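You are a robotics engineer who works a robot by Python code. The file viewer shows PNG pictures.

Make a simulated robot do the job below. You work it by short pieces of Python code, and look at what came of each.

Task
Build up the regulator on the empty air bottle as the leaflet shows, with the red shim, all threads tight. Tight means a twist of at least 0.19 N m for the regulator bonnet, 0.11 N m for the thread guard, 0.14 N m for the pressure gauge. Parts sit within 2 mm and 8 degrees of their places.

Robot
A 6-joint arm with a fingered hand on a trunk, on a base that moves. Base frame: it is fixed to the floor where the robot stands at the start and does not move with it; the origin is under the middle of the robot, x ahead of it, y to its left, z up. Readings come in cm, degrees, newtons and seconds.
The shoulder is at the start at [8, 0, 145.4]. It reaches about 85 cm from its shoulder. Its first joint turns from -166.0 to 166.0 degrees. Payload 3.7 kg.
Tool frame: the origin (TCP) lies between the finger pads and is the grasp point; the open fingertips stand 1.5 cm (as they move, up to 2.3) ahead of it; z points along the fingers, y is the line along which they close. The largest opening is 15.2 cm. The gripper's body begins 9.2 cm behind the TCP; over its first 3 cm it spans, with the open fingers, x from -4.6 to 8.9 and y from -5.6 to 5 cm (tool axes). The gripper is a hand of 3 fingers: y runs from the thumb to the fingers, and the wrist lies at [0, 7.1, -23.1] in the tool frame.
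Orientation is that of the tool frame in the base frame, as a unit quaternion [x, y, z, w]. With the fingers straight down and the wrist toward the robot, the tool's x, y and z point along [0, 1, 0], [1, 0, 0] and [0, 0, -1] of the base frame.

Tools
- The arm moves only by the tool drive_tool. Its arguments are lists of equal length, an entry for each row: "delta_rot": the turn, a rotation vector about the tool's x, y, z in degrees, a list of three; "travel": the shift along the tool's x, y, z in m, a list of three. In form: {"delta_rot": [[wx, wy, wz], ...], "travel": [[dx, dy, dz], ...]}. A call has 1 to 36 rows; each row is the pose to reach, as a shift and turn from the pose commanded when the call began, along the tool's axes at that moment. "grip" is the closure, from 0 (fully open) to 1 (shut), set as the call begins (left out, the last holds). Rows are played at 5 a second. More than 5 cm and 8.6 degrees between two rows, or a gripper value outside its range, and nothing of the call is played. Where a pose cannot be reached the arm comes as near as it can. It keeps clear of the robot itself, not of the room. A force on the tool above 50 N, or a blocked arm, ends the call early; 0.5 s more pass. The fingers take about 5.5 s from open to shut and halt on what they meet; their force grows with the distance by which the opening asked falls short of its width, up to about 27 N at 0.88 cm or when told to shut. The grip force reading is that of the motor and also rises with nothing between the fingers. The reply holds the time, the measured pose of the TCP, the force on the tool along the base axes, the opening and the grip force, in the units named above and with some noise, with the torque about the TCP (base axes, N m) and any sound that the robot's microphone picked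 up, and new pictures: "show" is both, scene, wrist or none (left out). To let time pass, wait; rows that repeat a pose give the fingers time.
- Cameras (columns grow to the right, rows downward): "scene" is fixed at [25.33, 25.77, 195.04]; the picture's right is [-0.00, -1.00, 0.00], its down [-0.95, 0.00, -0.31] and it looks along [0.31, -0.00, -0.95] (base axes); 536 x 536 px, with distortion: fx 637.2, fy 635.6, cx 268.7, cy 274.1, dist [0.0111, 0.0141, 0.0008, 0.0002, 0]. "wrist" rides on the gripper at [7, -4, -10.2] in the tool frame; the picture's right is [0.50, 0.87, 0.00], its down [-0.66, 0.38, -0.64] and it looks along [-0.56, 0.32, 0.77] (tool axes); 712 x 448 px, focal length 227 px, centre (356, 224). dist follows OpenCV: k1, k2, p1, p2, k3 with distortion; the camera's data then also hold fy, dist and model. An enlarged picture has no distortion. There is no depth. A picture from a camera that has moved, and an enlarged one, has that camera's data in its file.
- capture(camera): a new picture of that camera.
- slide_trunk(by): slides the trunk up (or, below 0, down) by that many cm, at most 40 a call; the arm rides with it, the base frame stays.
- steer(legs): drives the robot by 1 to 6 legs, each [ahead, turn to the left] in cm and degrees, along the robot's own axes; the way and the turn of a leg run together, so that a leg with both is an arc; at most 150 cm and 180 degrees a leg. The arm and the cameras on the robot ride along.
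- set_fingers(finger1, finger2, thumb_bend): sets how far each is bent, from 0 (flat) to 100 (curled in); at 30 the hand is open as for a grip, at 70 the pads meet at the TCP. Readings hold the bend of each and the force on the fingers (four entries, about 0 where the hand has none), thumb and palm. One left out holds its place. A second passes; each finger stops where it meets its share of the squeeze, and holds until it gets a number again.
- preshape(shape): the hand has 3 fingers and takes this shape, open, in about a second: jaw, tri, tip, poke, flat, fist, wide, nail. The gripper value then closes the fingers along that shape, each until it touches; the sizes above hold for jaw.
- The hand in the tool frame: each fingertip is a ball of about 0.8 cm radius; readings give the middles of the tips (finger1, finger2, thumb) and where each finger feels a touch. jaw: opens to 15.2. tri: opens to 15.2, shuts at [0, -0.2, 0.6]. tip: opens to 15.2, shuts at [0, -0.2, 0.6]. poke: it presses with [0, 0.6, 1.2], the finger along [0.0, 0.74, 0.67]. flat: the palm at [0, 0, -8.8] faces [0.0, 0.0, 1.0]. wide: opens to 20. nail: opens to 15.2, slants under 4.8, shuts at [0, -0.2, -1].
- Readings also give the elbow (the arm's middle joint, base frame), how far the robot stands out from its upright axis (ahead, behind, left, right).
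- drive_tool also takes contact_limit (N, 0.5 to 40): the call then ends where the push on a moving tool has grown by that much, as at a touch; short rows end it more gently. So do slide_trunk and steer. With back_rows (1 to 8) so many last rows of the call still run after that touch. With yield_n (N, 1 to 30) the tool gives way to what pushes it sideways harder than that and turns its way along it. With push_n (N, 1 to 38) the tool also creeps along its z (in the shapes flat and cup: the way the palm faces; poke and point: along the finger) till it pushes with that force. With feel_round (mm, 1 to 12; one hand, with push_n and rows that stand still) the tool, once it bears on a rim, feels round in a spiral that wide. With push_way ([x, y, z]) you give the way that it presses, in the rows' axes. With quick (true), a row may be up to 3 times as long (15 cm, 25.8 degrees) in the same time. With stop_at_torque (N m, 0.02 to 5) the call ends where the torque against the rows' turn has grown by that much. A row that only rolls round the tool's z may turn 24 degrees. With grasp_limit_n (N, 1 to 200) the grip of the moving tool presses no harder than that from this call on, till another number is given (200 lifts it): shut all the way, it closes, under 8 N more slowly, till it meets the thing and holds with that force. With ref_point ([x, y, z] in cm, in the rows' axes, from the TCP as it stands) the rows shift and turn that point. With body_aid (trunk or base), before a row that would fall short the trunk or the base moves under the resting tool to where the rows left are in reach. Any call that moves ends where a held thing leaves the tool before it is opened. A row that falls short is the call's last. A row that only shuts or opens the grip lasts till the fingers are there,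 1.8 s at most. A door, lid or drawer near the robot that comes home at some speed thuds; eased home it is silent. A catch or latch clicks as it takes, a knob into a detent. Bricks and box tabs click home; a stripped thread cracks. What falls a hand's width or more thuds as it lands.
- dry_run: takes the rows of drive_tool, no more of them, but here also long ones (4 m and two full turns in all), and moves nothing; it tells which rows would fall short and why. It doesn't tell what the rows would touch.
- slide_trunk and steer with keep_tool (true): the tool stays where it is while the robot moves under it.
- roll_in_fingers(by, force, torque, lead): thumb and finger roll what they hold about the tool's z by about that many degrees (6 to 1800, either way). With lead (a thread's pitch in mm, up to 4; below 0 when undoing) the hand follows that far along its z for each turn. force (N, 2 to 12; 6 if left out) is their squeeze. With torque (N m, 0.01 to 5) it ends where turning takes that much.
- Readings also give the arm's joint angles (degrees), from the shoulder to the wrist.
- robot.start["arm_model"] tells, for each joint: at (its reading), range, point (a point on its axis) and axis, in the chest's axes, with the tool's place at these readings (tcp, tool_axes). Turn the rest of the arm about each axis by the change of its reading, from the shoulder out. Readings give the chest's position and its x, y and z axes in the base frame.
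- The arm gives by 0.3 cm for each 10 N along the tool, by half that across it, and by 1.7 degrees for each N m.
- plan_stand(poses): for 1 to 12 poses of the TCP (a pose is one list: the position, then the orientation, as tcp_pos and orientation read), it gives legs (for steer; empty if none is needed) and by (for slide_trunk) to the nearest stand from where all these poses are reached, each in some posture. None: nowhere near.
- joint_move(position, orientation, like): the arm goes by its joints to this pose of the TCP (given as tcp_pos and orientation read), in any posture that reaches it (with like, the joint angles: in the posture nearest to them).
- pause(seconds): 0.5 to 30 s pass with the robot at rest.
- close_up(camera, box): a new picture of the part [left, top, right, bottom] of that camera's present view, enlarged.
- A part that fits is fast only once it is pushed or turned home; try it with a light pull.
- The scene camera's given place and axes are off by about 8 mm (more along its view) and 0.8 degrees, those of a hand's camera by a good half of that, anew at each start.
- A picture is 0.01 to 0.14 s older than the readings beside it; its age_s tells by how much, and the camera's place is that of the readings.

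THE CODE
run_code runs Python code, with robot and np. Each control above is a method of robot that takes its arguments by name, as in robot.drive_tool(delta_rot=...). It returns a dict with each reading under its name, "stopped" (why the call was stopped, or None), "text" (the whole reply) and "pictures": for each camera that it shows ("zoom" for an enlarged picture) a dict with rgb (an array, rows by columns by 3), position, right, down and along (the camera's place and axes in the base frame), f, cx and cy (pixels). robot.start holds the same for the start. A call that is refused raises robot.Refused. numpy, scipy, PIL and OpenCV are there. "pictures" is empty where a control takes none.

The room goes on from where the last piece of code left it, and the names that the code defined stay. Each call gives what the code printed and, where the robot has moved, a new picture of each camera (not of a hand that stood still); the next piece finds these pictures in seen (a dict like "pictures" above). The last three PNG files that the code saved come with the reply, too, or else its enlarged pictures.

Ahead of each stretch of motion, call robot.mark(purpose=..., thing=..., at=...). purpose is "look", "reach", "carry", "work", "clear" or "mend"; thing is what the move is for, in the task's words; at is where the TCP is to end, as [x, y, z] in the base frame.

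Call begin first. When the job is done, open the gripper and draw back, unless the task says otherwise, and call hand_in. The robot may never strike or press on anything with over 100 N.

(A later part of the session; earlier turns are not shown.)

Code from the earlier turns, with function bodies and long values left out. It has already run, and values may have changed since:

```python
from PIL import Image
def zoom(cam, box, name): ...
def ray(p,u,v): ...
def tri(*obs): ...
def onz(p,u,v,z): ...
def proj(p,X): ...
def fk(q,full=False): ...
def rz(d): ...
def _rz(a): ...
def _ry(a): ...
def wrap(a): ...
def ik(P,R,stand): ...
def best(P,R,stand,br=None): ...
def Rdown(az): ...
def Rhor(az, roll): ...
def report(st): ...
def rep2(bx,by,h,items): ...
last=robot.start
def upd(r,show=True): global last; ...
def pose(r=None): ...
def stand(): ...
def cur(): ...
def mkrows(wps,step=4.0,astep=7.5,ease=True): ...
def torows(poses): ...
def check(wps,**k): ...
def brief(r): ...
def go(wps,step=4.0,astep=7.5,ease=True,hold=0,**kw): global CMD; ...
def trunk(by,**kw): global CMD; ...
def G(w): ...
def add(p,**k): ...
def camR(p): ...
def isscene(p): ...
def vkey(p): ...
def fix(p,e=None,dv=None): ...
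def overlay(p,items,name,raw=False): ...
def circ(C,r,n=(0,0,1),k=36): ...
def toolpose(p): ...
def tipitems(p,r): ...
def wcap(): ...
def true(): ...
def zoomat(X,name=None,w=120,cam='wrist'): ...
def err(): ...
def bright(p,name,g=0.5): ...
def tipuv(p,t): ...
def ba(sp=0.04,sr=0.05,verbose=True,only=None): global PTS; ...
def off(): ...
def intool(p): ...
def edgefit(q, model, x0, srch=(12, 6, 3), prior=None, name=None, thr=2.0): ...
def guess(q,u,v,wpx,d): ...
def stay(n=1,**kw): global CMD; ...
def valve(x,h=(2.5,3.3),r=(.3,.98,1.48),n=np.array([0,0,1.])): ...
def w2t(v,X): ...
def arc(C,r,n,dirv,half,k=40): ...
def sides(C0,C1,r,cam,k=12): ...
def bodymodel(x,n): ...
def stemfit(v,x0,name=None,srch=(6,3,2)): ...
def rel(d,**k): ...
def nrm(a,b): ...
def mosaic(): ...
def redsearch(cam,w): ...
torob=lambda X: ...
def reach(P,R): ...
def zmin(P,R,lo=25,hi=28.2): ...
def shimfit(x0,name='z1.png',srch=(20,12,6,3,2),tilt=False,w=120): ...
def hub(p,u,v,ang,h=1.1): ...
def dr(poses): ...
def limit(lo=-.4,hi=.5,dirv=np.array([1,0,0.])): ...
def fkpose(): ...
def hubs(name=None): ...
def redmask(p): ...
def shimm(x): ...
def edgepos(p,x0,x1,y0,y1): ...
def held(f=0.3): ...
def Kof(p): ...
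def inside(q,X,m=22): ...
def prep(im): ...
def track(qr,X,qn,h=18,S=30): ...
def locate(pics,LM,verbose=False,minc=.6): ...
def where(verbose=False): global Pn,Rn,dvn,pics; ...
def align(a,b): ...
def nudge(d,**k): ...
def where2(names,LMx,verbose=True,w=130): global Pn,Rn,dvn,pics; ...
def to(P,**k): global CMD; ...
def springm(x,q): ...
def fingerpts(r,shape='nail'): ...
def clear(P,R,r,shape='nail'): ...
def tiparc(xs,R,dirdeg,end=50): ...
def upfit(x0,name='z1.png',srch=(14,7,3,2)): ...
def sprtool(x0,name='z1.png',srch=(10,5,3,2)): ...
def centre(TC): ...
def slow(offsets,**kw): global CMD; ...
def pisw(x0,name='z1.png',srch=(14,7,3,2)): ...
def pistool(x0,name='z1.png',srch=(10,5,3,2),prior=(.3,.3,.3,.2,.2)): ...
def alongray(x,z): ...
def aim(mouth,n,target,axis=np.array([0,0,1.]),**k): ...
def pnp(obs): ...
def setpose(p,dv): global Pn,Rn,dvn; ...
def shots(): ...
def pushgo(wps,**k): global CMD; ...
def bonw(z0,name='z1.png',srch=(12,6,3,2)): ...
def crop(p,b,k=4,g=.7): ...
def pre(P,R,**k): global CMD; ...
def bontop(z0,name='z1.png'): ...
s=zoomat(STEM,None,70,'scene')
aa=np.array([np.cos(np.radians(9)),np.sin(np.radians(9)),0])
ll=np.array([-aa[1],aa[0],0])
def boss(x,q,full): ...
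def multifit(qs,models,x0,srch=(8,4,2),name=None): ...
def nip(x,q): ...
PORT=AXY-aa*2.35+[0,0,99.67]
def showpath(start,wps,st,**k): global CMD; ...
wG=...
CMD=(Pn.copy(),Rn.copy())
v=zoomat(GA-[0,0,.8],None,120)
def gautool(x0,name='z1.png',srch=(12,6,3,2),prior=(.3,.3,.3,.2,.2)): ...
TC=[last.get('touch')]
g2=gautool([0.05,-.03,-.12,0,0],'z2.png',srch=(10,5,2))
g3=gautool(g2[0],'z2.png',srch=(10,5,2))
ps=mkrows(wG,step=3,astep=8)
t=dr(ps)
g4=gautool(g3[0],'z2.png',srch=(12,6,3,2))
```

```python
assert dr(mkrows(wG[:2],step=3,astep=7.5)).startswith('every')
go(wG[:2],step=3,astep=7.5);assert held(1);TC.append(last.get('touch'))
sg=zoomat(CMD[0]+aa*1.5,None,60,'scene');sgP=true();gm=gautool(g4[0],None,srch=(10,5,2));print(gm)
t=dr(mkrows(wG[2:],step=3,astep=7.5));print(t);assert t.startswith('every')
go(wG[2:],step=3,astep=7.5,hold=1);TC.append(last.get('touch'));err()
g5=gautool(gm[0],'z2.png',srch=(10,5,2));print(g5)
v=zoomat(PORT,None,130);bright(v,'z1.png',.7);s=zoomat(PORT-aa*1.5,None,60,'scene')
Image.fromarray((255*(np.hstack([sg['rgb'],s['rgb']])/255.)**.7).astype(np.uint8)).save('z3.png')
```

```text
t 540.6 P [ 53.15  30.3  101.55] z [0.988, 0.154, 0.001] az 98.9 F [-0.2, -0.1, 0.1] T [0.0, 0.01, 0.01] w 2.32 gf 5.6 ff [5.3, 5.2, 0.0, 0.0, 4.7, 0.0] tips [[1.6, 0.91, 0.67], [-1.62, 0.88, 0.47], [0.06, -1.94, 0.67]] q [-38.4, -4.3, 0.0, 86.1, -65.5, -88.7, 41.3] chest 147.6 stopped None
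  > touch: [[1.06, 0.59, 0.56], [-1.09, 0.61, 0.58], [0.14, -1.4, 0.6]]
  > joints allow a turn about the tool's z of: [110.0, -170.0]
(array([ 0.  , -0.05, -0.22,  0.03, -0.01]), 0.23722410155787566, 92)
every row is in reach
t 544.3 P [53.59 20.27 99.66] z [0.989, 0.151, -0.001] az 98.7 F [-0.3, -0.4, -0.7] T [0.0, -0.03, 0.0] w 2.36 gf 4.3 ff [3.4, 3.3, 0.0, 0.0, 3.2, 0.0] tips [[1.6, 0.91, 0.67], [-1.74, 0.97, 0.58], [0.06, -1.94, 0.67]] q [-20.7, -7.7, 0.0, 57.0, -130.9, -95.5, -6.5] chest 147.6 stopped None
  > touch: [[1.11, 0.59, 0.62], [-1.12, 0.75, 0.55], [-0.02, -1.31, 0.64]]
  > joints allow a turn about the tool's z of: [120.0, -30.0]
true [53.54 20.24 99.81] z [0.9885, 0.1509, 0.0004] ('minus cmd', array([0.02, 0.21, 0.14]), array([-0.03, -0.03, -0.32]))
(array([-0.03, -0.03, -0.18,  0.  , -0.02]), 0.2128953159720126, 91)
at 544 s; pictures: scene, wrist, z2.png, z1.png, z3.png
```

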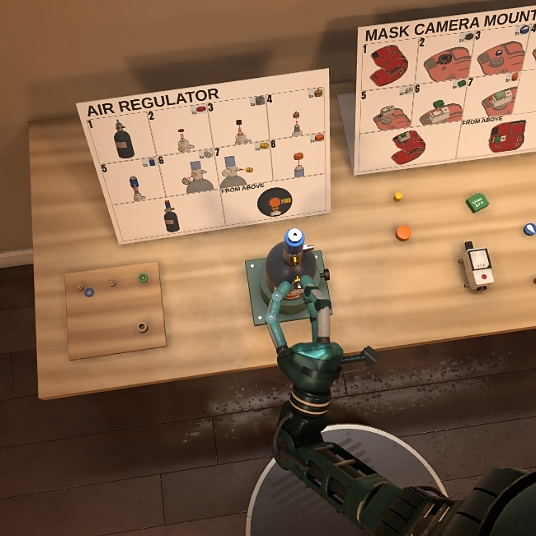

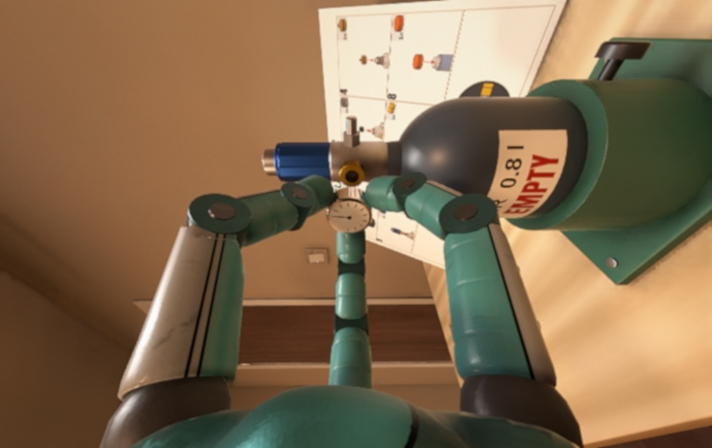

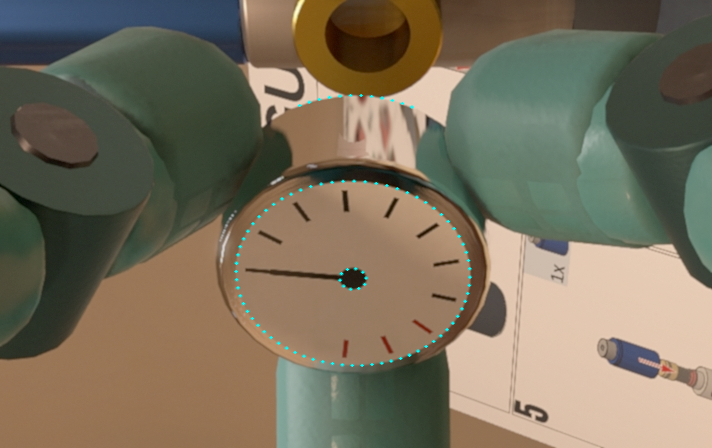

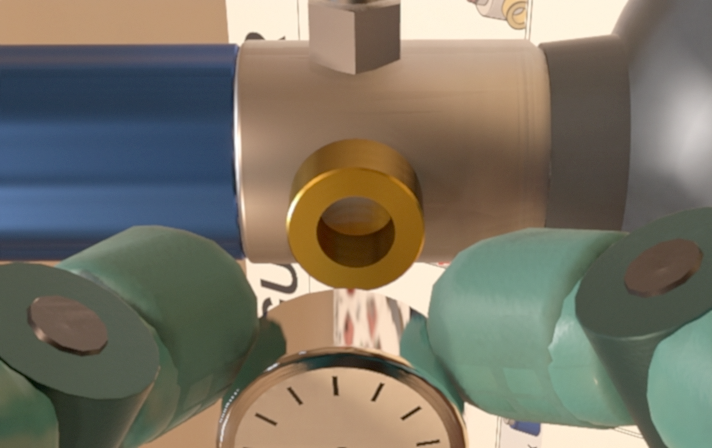

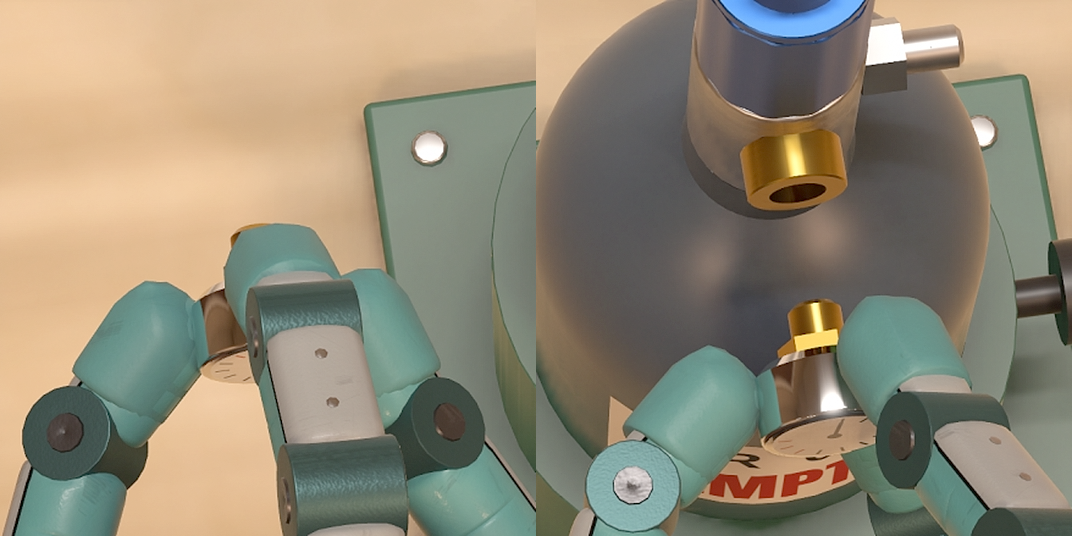

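```python
import inspect
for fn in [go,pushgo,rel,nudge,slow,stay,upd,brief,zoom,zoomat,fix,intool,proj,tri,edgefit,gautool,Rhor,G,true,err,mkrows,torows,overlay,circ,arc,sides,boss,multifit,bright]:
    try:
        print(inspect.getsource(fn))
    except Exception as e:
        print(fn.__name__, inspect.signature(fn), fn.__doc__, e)
```

```text
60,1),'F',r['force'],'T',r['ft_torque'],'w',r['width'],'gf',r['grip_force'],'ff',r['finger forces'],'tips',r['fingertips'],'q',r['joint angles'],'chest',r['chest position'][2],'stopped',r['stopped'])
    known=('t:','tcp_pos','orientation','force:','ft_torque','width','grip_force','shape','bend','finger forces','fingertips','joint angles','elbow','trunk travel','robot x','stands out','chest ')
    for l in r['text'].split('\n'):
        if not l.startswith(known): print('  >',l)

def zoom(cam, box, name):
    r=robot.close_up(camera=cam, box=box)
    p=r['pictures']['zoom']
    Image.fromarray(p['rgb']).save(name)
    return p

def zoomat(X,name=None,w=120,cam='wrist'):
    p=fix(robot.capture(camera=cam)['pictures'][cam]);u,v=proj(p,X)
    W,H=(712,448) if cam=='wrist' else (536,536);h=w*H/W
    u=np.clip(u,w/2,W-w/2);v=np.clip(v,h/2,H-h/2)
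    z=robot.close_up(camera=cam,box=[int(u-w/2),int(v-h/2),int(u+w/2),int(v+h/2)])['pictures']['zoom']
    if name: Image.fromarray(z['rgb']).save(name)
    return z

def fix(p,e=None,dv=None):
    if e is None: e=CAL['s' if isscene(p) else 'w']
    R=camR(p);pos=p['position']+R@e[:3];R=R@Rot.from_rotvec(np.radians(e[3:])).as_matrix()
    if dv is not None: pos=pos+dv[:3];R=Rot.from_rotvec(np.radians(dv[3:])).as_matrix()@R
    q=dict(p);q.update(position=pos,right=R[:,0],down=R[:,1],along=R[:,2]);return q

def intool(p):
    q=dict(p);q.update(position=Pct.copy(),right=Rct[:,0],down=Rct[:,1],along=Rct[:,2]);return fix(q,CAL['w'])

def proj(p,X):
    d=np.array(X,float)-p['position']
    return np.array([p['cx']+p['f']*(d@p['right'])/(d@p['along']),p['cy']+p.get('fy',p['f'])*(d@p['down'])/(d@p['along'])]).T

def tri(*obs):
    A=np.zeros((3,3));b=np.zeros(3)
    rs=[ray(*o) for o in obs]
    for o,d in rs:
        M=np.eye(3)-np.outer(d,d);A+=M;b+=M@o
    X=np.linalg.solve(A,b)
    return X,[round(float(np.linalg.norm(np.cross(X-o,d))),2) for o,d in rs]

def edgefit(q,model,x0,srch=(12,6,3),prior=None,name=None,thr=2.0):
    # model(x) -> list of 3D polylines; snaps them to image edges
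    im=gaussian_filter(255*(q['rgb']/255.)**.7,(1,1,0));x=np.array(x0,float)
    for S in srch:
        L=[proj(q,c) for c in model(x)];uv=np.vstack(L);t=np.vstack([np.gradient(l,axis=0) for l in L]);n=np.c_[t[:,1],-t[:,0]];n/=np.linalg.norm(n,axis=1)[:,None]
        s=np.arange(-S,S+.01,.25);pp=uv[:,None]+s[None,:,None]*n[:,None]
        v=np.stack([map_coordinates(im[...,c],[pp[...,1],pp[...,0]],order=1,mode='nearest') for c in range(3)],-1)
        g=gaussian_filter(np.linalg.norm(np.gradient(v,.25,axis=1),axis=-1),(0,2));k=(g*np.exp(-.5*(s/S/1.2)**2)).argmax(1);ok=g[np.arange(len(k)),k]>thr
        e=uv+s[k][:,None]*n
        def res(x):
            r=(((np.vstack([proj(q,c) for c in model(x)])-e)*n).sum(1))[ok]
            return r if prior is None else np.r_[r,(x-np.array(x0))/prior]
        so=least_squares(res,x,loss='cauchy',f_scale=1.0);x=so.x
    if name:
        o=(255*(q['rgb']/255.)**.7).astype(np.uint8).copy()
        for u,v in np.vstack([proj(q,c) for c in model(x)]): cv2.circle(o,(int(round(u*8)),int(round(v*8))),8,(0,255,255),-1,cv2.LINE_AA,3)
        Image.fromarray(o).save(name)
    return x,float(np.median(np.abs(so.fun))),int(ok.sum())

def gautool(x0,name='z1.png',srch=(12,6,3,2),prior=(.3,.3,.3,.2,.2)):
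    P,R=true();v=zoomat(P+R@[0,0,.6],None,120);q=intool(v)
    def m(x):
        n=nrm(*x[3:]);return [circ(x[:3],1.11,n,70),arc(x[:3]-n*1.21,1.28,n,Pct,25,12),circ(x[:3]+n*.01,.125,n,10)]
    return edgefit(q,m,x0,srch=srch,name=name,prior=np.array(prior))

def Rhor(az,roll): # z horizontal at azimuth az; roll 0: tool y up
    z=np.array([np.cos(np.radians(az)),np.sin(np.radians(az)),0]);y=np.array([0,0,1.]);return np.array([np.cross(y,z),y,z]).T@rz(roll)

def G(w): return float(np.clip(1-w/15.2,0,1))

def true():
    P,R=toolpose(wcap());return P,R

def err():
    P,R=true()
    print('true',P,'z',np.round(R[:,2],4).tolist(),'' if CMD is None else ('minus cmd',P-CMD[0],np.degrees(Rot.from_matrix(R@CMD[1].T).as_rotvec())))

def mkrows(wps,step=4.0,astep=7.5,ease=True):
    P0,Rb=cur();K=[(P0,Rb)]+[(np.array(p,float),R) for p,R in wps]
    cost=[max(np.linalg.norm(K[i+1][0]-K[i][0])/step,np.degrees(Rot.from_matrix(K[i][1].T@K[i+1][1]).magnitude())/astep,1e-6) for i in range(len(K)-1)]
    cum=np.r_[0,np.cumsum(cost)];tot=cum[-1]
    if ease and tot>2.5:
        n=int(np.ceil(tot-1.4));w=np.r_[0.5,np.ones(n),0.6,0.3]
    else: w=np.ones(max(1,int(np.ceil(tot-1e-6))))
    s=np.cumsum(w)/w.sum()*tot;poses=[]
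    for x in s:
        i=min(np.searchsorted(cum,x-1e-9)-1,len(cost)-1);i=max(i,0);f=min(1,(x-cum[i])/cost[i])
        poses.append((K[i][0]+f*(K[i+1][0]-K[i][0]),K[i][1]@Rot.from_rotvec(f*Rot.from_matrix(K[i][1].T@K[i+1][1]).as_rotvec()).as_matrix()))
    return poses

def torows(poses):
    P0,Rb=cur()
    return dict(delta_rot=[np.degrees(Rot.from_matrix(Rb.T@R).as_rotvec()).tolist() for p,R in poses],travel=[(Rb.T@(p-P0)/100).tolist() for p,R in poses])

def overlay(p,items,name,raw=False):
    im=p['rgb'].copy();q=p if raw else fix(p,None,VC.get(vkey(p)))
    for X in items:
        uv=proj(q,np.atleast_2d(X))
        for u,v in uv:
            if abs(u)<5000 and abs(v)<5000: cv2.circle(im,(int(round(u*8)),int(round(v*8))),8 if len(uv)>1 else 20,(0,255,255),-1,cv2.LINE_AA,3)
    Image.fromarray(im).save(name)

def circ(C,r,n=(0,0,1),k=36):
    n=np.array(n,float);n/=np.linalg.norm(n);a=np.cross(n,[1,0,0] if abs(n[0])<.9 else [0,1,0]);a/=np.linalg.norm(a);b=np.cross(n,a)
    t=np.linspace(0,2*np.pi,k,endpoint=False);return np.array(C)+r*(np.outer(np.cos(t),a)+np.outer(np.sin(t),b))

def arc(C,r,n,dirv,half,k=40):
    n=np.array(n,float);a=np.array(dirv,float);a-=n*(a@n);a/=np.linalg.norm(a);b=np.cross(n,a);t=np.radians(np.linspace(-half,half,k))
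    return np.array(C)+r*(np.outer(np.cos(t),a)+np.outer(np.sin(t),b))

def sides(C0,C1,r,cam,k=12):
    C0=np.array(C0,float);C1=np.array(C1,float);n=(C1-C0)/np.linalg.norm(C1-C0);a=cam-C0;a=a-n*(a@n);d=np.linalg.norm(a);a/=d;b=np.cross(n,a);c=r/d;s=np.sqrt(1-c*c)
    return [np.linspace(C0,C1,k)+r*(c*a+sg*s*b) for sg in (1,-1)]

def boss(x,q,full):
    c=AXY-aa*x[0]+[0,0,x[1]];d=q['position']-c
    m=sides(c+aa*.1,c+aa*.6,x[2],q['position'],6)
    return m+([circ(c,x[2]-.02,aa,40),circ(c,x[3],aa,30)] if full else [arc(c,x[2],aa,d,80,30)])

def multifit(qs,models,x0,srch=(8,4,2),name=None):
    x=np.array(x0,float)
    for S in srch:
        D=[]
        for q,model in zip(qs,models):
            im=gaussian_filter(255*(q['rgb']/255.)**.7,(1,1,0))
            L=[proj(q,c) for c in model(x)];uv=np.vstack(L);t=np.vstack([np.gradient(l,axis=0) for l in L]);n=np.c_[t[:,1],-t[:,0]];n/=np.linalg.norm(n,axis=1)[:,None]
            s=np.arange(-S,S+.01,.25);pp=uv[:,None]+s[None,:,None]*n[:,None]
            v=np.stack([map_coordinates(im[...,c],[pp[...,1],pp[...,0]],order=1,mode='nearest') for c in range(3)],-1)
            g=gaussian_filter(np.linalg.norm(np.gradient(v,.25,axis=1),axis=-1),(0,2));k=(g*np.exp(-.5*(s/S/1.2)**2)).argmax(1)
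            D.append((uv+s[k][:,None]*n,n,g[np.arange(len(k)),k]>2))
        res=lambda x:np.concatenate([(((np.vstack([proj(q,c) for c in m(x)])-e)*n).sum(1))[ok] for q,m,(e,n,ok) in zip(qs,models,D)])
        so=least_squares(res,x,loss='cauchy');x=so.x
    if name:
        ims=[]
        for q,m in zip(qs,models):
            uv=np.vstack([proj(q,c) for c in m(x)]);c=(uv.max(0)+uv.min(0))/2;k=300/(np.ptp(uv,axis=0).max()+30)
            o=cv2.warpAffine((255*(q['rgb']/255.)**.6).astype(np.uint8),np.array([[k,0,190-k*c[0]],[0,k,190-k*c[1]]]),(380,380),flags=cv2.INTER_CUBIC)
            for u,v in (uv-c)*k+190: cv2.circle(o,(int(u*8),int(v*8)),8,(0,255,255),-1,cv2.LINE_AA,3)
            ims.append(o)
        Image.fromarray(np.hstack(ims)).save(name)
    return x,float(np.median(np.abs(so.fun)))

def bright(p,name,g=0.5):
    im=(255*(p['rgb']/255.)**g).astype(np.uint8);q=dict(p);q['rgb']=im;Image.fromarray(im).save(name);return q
at 544 s; pictures: none, as the robot has not moved
```

```python
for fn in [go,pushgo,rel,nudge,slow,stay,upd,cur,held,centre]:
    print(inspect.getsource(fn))
print(gautool(g5,'z1.png'))
s=zoomat(PORT-aa*1.2,'z2.png',70,'scene');bright(s,'z2.png',.7)
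v=zoomat(PORT,'z3.png',220);bright(v,'z3.png',.7)
err()
```

```text
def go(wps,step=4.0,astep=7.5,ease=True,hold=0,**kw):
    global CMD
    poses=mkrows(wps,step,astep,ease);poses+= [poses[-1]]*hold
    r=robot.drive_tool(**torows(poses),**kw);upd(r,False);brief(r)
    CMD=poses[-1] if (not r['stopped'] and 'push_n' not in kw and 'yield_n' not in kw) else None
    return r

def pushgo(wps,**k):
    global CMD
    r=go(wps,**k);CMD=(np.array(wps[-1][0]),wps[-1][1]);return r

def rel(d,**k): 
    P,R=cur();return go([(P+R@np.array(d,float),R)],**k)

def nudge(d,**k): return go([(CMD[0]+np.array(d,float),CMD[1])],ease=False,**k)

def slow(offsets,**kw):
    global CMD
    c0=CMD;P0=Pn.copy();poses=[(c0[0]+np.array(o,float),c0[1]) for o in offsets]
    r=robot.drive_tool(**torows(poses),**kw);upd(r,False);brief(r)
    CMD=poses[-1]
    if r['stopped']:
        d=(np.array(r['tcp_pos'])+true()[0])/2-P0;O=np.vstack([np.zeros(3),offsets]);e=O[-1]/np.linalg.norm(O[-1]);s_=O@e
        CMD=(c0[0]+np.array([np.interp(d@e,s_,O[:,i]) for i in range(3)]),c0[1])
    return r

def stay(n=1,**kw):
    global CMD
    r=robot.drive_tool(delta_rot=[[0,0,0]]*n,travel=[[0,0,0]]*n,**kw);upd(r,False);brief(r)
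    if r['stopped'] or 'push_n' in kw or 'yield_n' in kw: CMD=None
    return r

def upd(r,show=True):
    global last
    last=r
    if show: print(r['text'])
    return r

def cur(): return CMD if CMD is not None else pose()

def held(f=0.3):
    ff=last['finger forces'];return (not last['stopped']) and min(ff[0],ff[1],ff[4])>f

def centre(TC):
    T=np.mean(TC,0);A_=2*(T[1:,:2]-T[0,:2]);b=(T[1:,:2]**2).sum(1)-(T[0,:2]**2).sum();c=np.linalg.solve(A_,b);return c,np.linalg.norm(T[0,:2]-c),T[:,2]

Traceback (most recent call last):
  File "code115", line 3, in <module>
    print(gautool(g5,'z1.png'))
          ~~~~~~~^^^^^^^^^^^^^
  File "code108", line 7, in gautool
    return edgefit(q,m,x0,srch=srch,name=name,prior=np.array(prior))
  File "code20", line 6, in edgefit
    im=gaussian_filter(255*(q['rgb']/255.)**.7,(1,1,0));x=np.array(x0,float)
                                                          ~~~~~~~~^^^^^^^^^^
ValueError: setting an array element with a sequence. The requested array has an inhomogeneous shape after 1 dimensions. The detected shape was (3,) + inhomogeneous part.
at 544 s; pictures: 1021_zoom.png
```

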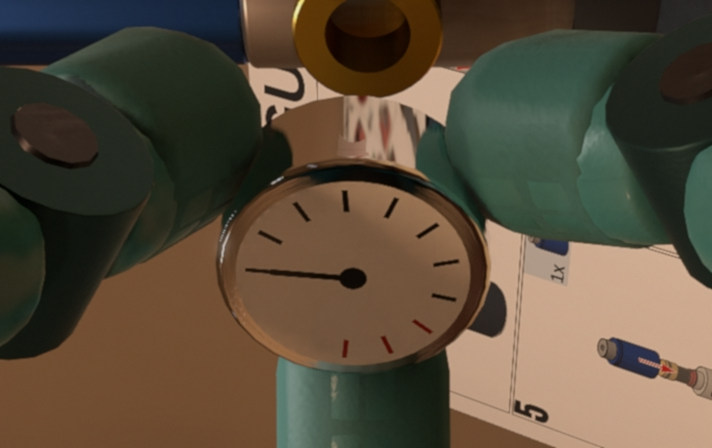

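```python
print(g5)
g6=gautool(g5[0],'z1.png');print(g6)
P,R=true();err()
v=zoomat(PORT,None,120);q=intool(v)
c0=R.T@(PORT-P);n0=R.T@aa;print(c0,n0)
def portm(x): return [circ(x[:3],0.5,n0,40),arc(x[:3],0.88,n0,R.T@ll,170,50)]
for c in (c0,):
    print(edgefit(q,portm,c,srch=(14,6,3,2),name='z3.png',prior=np.array([.5,.5,.5])))
s=zoomat(PORT-aa*1.2,'z2.png',70,'scene');bright(s,'z2.png',.7)
```

```text
(array([-0.03, -0.03, -0.18,  0.  , -0.02]), 0.2128953159720126, 91)
(array([-0.04, -0.03, -0.18,  0.  , -0.02]), 0.12875492097331423, 91)
true [53.54 20.24 99.81] z [0.9885, 0.1509, 0.0004] ('minus cmd', array([0.02, 0.21, 0.14]), array([-0.03, -0.03, -0.32]))
[0.23 0.03 4.35] [-0.  0.  1.]
(array([ 0.28, -0.08,  4.01]), 0.4969151907679318, 90)
at 544 s; pictures: z1.png, z3.png, z2.png
```

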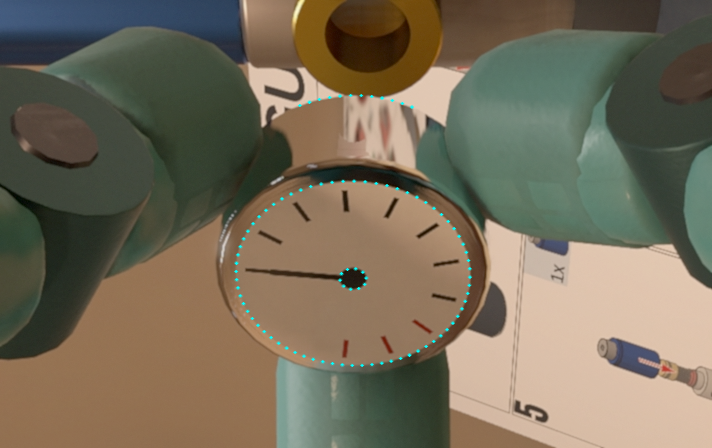

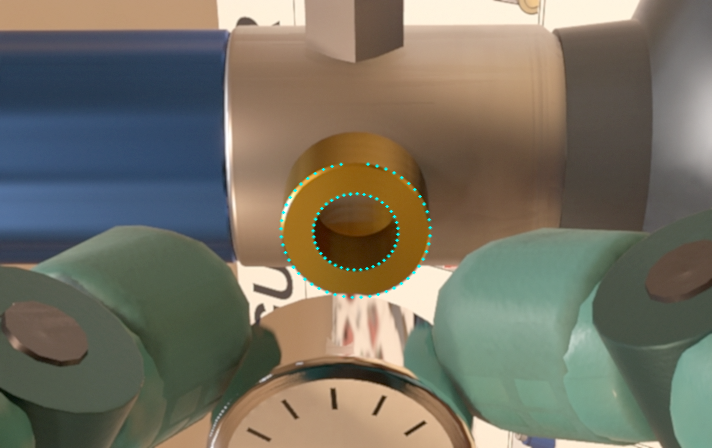

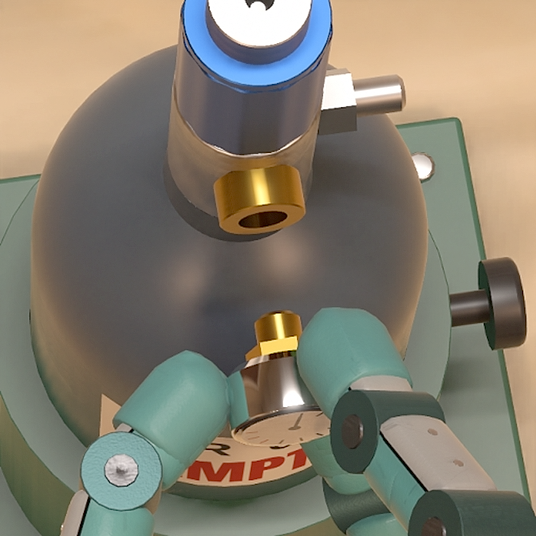

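```python
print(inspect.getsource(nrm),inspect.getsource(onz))
def stemport(name='z2.png',d0=2.1):
    s=zoomat(PORT-aa*1.2,None,60,'scene');q=fix(s)
    def pm(x):
        c=PORT+aa*x[0]+ll*x[1]
        return [circ(c,.5,aa,30),circ(c,.89,aa,40)]+sides(c+aa*.1,c+aa*.6,.9,q['position'],8)
    xp=edgefit(q,pm,[0,0],srch=(14,6,3,2),name='z1.png');print('port',xp)
    def sm(x):
        c=PORT+aa*(xp[0][0]-x[0])+ll*(xp[0][1]+x[1])
        return [arc(c,x[2]-.02,aa,[0,0,1],60,16)]+sides(c-aa*.1,c-aa*.55,x[2],q['position'],10)
    xs=edgefit(q,sm,[d0,0,.47],srch=(10,6,3,2),name=name,prior=np.array([.3,.3,.05]));print('stem',xs)
    return xs
np.set_printoptions(precision=3,suppress=True)
stemport();stemport()
print(R.T@ll,R.T@[0,0,1])
```

```text
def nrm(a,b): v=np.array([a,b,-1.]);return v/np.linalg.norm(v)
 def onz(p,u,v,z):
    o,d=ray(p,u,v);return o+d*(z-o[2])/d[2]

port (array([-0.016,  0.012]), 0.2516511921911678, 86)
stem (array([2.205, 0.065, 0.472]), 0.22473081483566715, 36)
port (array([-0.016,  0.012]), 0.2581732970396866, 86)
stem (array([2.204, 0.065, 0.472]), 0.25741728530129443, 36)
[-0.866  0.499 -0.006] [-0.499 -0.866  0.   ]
at 544 s; pictures: z1.png, z2.png
```

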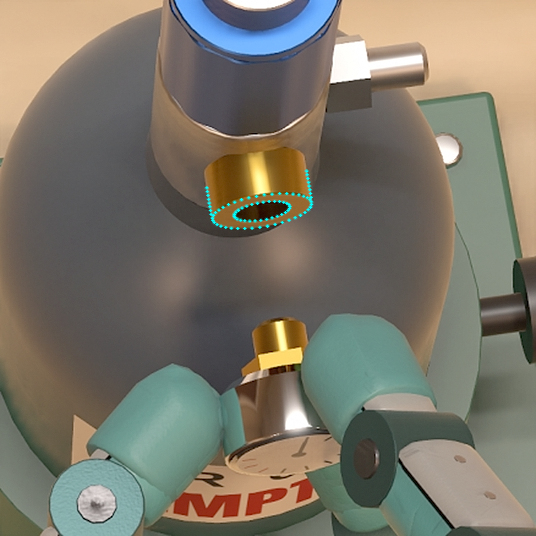

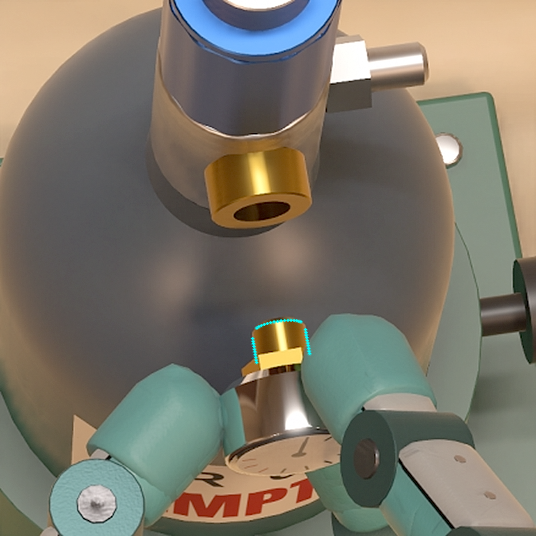

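```python
robot.mark(purpose='carry',thing='pressure gauge',at=(PORT-aa*2.1).tolist())
go([(CMD[0]+aa*1.8-ll*.06+[0,0,-.07],CMD[1])],step=.5,contact_limit=3)
err()
s=zoomat(PORT-aa*1.0,'z2.png',50,'scene');bright(s,'z2.png',.7)
P,R=true();v=zoomat(PORT,None,120);q=intool(v);bright(v,'z3.png',.7)
print(gautool(g5[0],'z1.png'))
```

```text
t 546.0 P [55.36 20.45 99.48] z [0.989, 0.151, -0.001] az 98.7 F [-0.1, -0.4, 1.0] T [0.0, -0.04, -0.01] w 2.35 gf 4.0 ff [3.7, 3.3, 0.0, 0.0, 3.2, 0.0] tips [[1.6, 0.91, 0.67], [-1.74, 0.97, 0.58], [0.06, -1.94, 0.67]] q [-16.7, -5.4, 0.0, 54.4, -133.3, -93.5, -4.2] chest 147.6 stopped None
  > touch: [[1.08, 0.53, 0.59], [-1.08, 0.75, 0.62], [-0.01, -1.28, 0.64]]
  > joints allow a turn about the tool's z of: [160.0, -30.0]
true [55.288 20.491 99.481] z [0.9885, 0.1511, 0.0021] ('minus cmd', array([-0.022,  0.24 , -0.119]), array([ 0.088, -0.109, -0.31 ]))
(array([-0.015, -0.005, -0.19 ,  0.021,  0.015]), 0.029691091793522313, 92)
at 546 s; pictures: scene, wrist, z2.png, z3.png, z1.png
```

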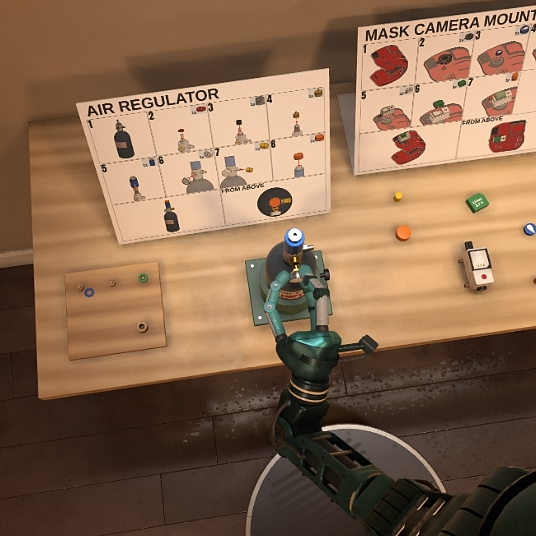

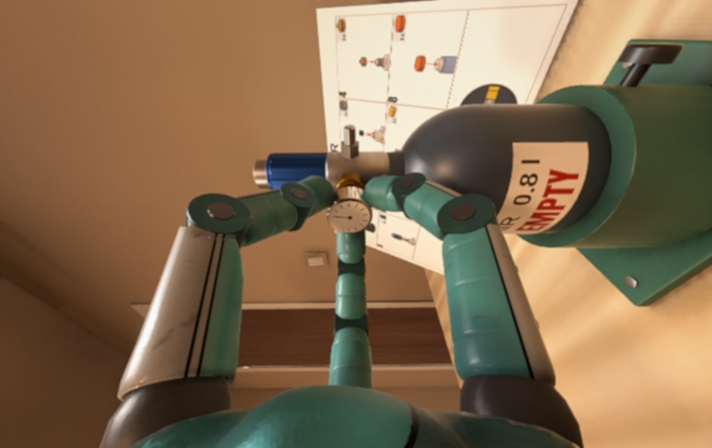

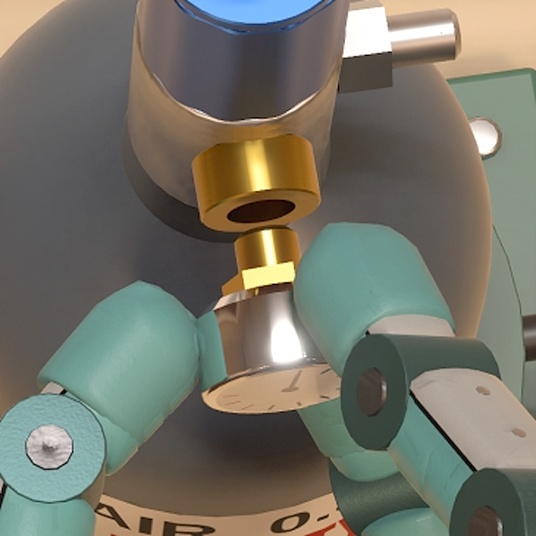

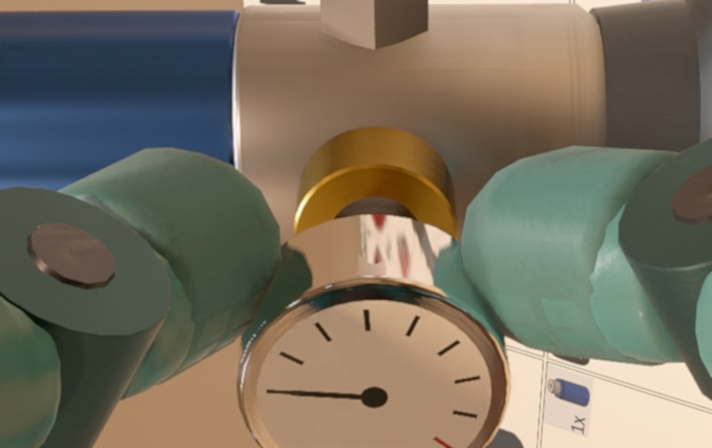

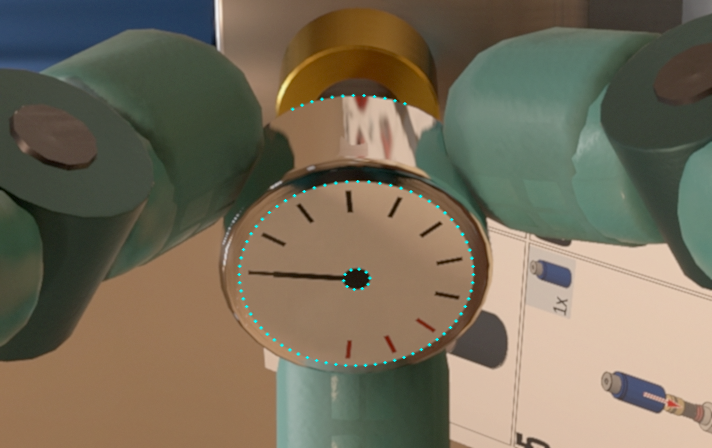

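```python
def stem2(d0=.4):
    s=zoomat(PORT-aa*1.0,None,60,'scene');q=fix(s)
    def sm(x):
        c=PORT+aa*(-.016-d0)+ll*(.012+x[0])
        return sides(c-aa*.1,c-aa*.5,x[1],q['position'],14)
    xs=edgefit(q,sm,[0,.47],srch=(8,5,3,2),name='z2.png',prior=np.array([.3,.05]));print('stem left of port',xs)
    P,R=true();v=zoomat(PORT,None,120);q=intool(v);n0=R.T@aa;l0=R.T@ll;u0=R.T@[0,0,1.]
    def pm(x):
        c=u0*x[0]+n0*x[1];return [arc(c,.88,n0,-l0,75,30),arc(c+n0*x[2],.9,n0,-l0,60,30)]
    print('port up, ahead',edgefit(q,pm,[0,2.5,.75],srch=(14,8,4,2),name='z3.png'))
    g=gautool(g5[0],None)[0];t=g[:3]-nrm(*g[3:])*2.3;print('stem tip up,left',t@u0,t@l0,g)
stem2();stem2()
```

```text
stem left of port (array([0.022, 0.463]), 0.07600203607545115, 28)
port up, ahead (array([0.032, 2.607, 0.902]), 0.14437145510110325, 60)
stem tip up,left 0.07191677207059607 0.02485309266909804 [-0.016 -0.005 -0.189  0.022  0.015]
stem left of port (array([0.022, 0.463]), 0.03516893170410115, 28)
port up, ahead (array([0.032, 2.609, 0.9  ]), 0.17102629476508885, 60)
stem tip up,left 0.07142909520085323 0.02653252208018309 [-0.017 -0.004 -0.187  0.022  0.015]
at 546 s; pictures: z2.png, z3.png
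```

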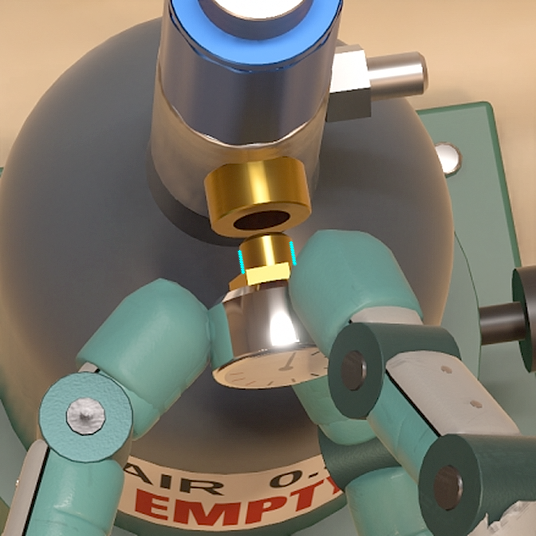

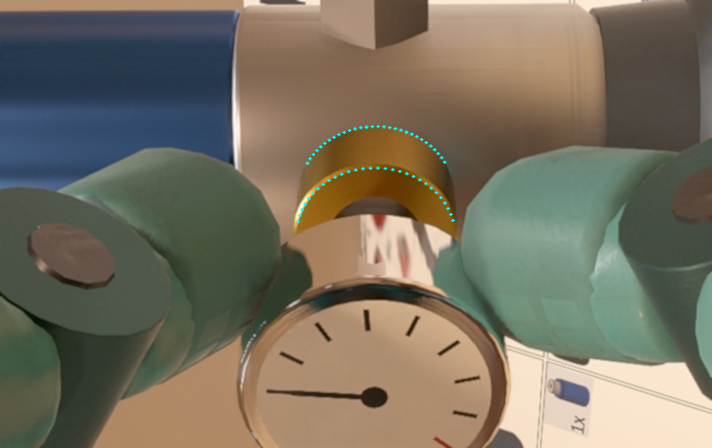

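```python
Pn=np.mean([true()[0] for i in range(6)],0);print(Pn)
corr=-ll*.02+np.array([0,0,-.03])
r=slow([corr+aa*d for d in (.15,.3,.4,.5,.6,.7,.8,.9)],contact_limit=2)
Pg=np.mean([true()[0] for i in range(6)],0);print(Pg,(Pg-Pn)@aa,(Pg-Pn)@ll)
s=zoomat(PORT-aa*1.0,'z2.png',50,'scene');bright(s,'z2.png',.7)
print(gautool(g5[0],'z1.png'))
```

```text
[55.288 20.491 99.481]
t 548.1 P [56.3  20.49 99.53] z [0.988, 0.154, 0.001] az 98.7 F [0.3, 1.2, -1.1] T [0.04, 0.02, 0.01] w 2.39 gf 4.2 ff [4.2, 3.6, 0.1, 0.0, 2.7, 0.0] tips [[1.6, 0.91, 0.67], [-1.74, 0.97, 0.58], [0.06, -1.94, 0.67]] q [-15.2, -4.3, 0.0, 53.3, -134.2, -92.7, -3.4] chest 147.6 stopped stopped in row 8: the force on the tool changed by as much as was asked; the commanded pose now lies on the row's line, as far along as the tool got
  > touch: [[1.09, 0.61, 0.56], [-1.08, 0.6, 0.6], [-0.02, -1.45, 0.63]]
  > joints allow a turn about the tool's z of: [170.0, -30.0]
  > stopped in row 8: the force on the tool changed by as much as was asked; the commanded pose now lies on the row's line, as far along as the tool got
[56.194 20.644 99.532] 0.9194831182552846 0.009384072807686439
(array([-0.028, -0.045, -0.197,  0.013, -0.01 ]), 0.026735152254111685, 92)
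at 548 s; pictures: scene, wrist, z2.png, z1.png
```

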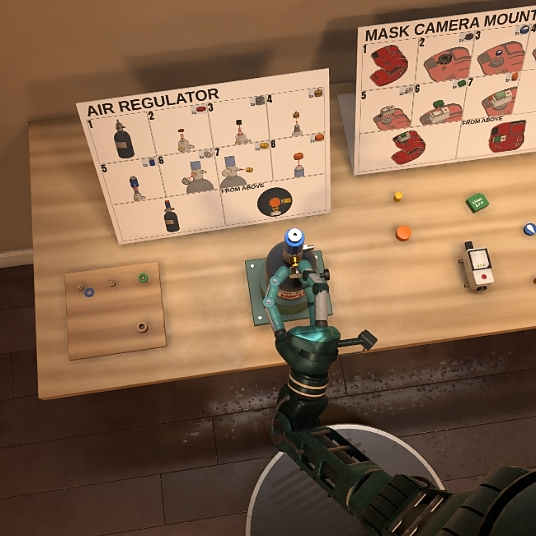

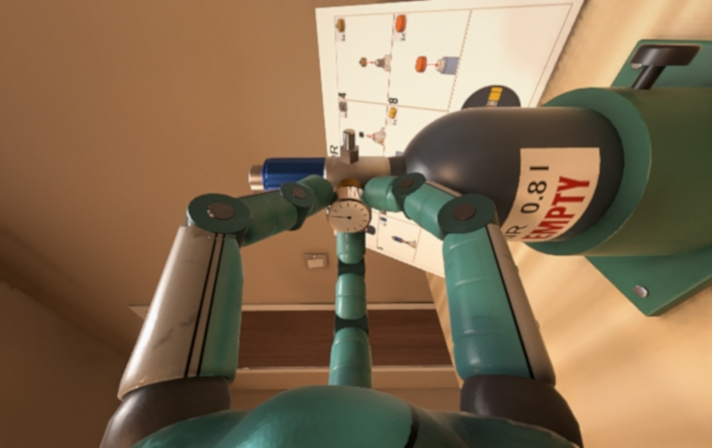

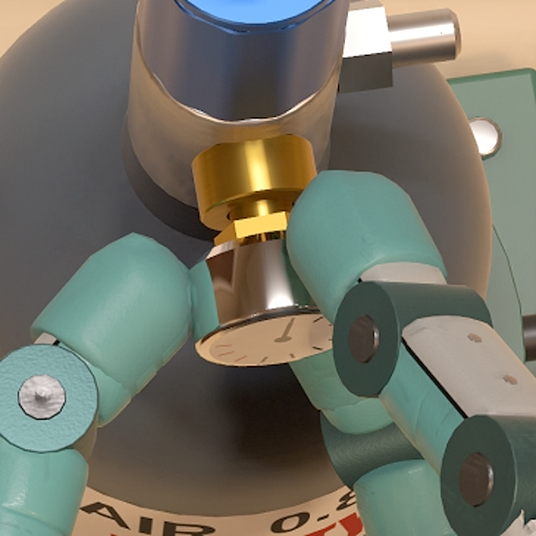

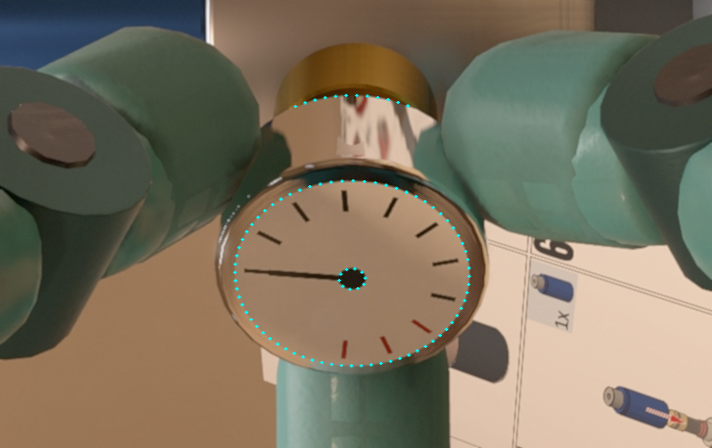

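```python
robot.mark(purpose='work',thing='pressure gauge',at=Pg.tolist())
def twist(deg,st=10,**kw):
    global CMD
    n=int(np.ceil(abs(deg)/st));r=robot.drive_tool(delta_rot=[[0,0,deg*(i+1)/n] for i in range(n)],travel=[[0,0,0]]*n,**kw);upd(r,False);brief(r);CMD=None
    P,R=true();print('ahead,left,up',(P-Pg)@aa,(P-Pg)@ll,(P-Pg)[2],R[:,2])
    return r
twist(70,push_n=2.5)
s=zoomat(PORT-aa*1.0,'z2.png',50,'scene');bright(s,'z2.png',.7)
print(gautool(g5[0],'z1.png'))
```

```text
t 550.0 P [56.26 20.61 99.5 ] z [0.987, 0.159, -0.0] az 99.1 F [-1.2, 0.3, -0.5] T [-0.02, 0.0, -0.02] w 2.51 gf 5.8 ff [5.8, 6.1, 0.0, 0.1, 4.2, 0.0] tips [[1.6, 0.91, 0.59], [-1.72, 0.94, 0.51], [0.02, -2.06, 0.51]] q [-22.4, -10.3, 0.0, 79.6, -86.3, -81.3, 27.8] chest 147.56 stopped None
  > touch: [[1.03, 0.51, 0.55], [-1.05, 0.76, 0.57], [-0.08, -1.31, 0.66]]
  > joints allow a turn about the tool's z of: [110.0, -100.0]
ahead,left,up -0.03196421896758034 -0.03744495337548553 -0.011656734705681515 [ 0.988  0.157 -0.001]
(array([-0.063, -0.014, -0.272,  0.009, -0.007]), 0.0935169154656299, 92)
at 550 s; pictures: scene, wrist, z2.png, z1.png
```

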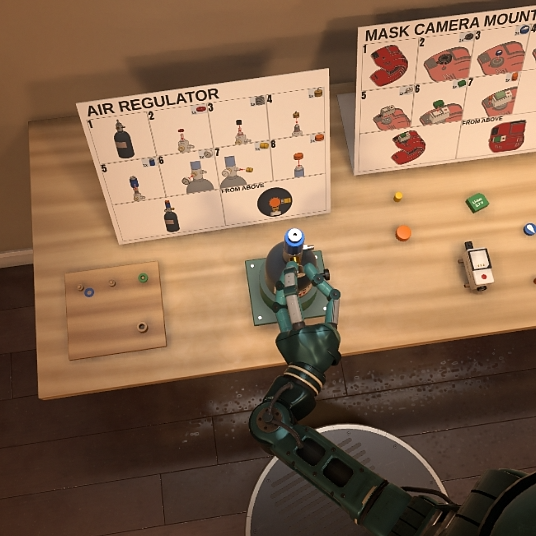

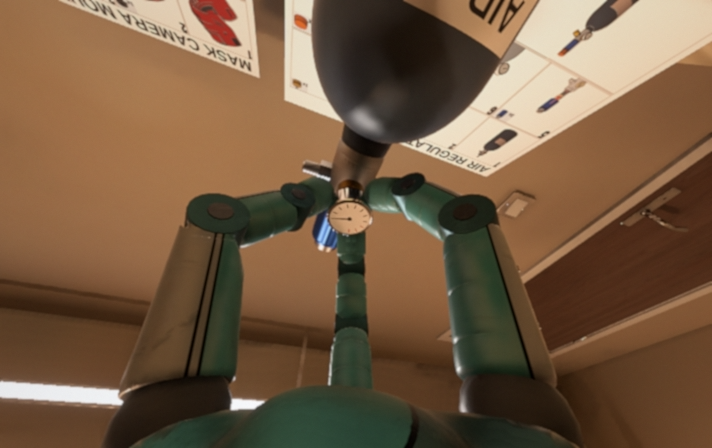

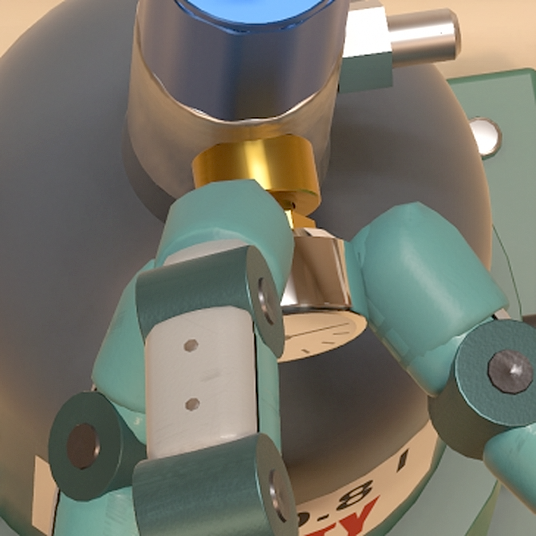

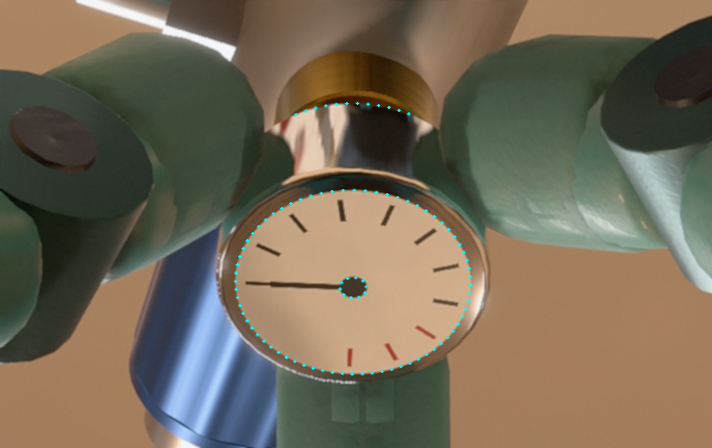

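```python
twist(100,push_n=2)
s=zoomat(PORT-aa*1.0,'z2.png',50,'scene');bright(s,'z2.png',.7)
print(gautool(g5[0],'z1.png'))
```

```text
t 552.5 P [56.28 20.5  99.69] z [0.988, 0.153, 0.003] az 278.4 F [-3.0, 0.5, 1.5] T [-0.01, 0.0, 0.06] w 2.43 gf 5.8 ff [6.1, 6.3, 0.0, 0.1, 4.8, 0.1] tips [[1.61, 0.9, 0.6], [-1.63, 0.93, 0.61], [0.02, -2.06, 0.51]] q [3.1, -21.7, 0.0, 101.0, -4.2, -26.4, 30.6] chest 147.56 stopped None
  > touch: [[1.08, 0.59, 0.63], [-1.03, 0.75, 0.57], [0.03, -1.27, 0.61]]
  > joints allow a turn about the tool's z of: [10.0, -200.0]
ahead,left,up -0.05485031842060027 -0.11834480696075575 0.29771346172685753 [0.989 0.15  0.004]
(array([-0.027, -0.023, -0.265,  0.002, -0.   ]), 0.23600128930702474, 92)
at 552 s; pictures: scene, wrist, z2.png, z1.png
```

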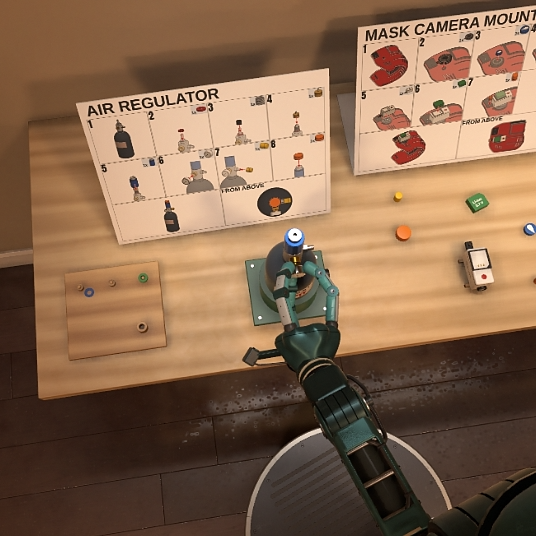

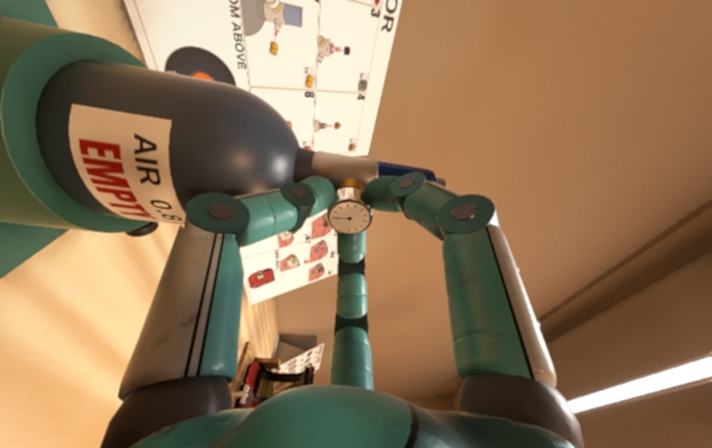

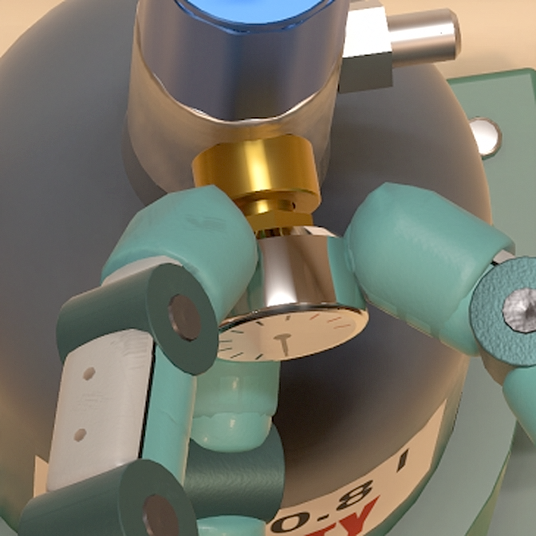

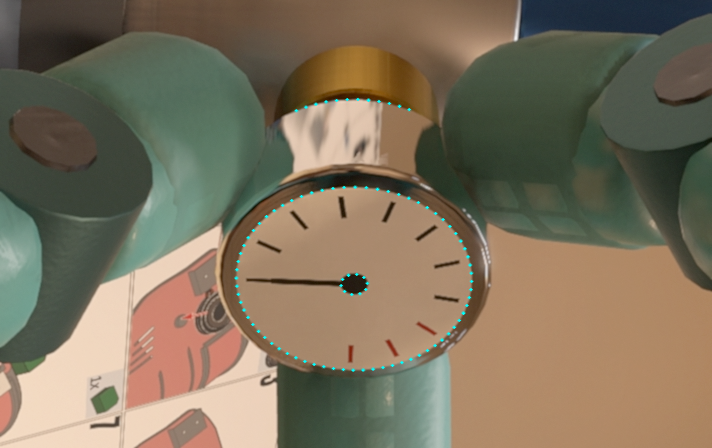

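```python
def dialpos(name='z2.png',x0=(1.9,0)):
    s=zoomat(PORT-aa*1.0,None,60,'scene');q=fix(s)
    def m(x):
        c=PORT-aa*x[0]+ll*x[1];return [arc(c,1.28,aa,[0,0,-1],60,30)]
    return edgefit(q,m,x0,srch=(10,6,3,2),name=name,prior=np.array([.3,.3]))
print(dialpos('z1.png'))
print(robot.dry_run(delta_rot=[[0,0,10*(i+1)] for i in range(10)],travel=[[0,0,0]]*10)['text'])
r=robot.drive_tool(delta_rot=[[0,0,0]]*4,travel=[[0,0,-.0008],[0,0,-.0016],[0,0,-.0016],[0,0,-.0016]]);upd(r,False);brief(r)
print(dialpos('z2.png'));print(gautool(g5[0],'z3.png'))
```

```text
(array([ 1.928, -0.06 ]), 0.25634259358826617, 29)
every row is in reach
fingertips at the last pose, as now bent (base frame): [[57.2, 19.1, 100.5], [56.9, 20.6, 97.7], [56.6, 22.3, 100.5]]
t 553.8 P [56.24 20.48 99.67] z [0.988, 0.153, 0.003] az 278.4 F [1.5, 1.9, 2.3] T [-0.05, -0.01, 0.03] w 2.45 gf 5.9 ff [5.6, 5.1, 0.1, 0.0, 3.6, 0.1] tips [[1.61, 0.9, 0.6], [-1.63, 0.93, 0.61], [0.02, -2.06, 0.51]] q [3.0, -21.9, 0.0, 101.2, -4.5, -26.4, 30.6] chest 147.52 stopped None
  > mean force: [1.56, 1.96, 1.99]
  > touch: [[1.1, 0.59, 0.61], [-1.22, 0.6, 0.66], [0.04, -1.35, 0.61]]
  > joints allow a turn about the tool's z of: [0.0, -200.0]
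(array([ 1.927, -0.053]), 0.29522433718275903, 28)
(array([-0.007, -0.013, -0.226,  0.004, -0.001]), 0.0424347169489358, 92)
at 554 s; pictures: scene, wrist, z1.png, z2.png, z3.png
```

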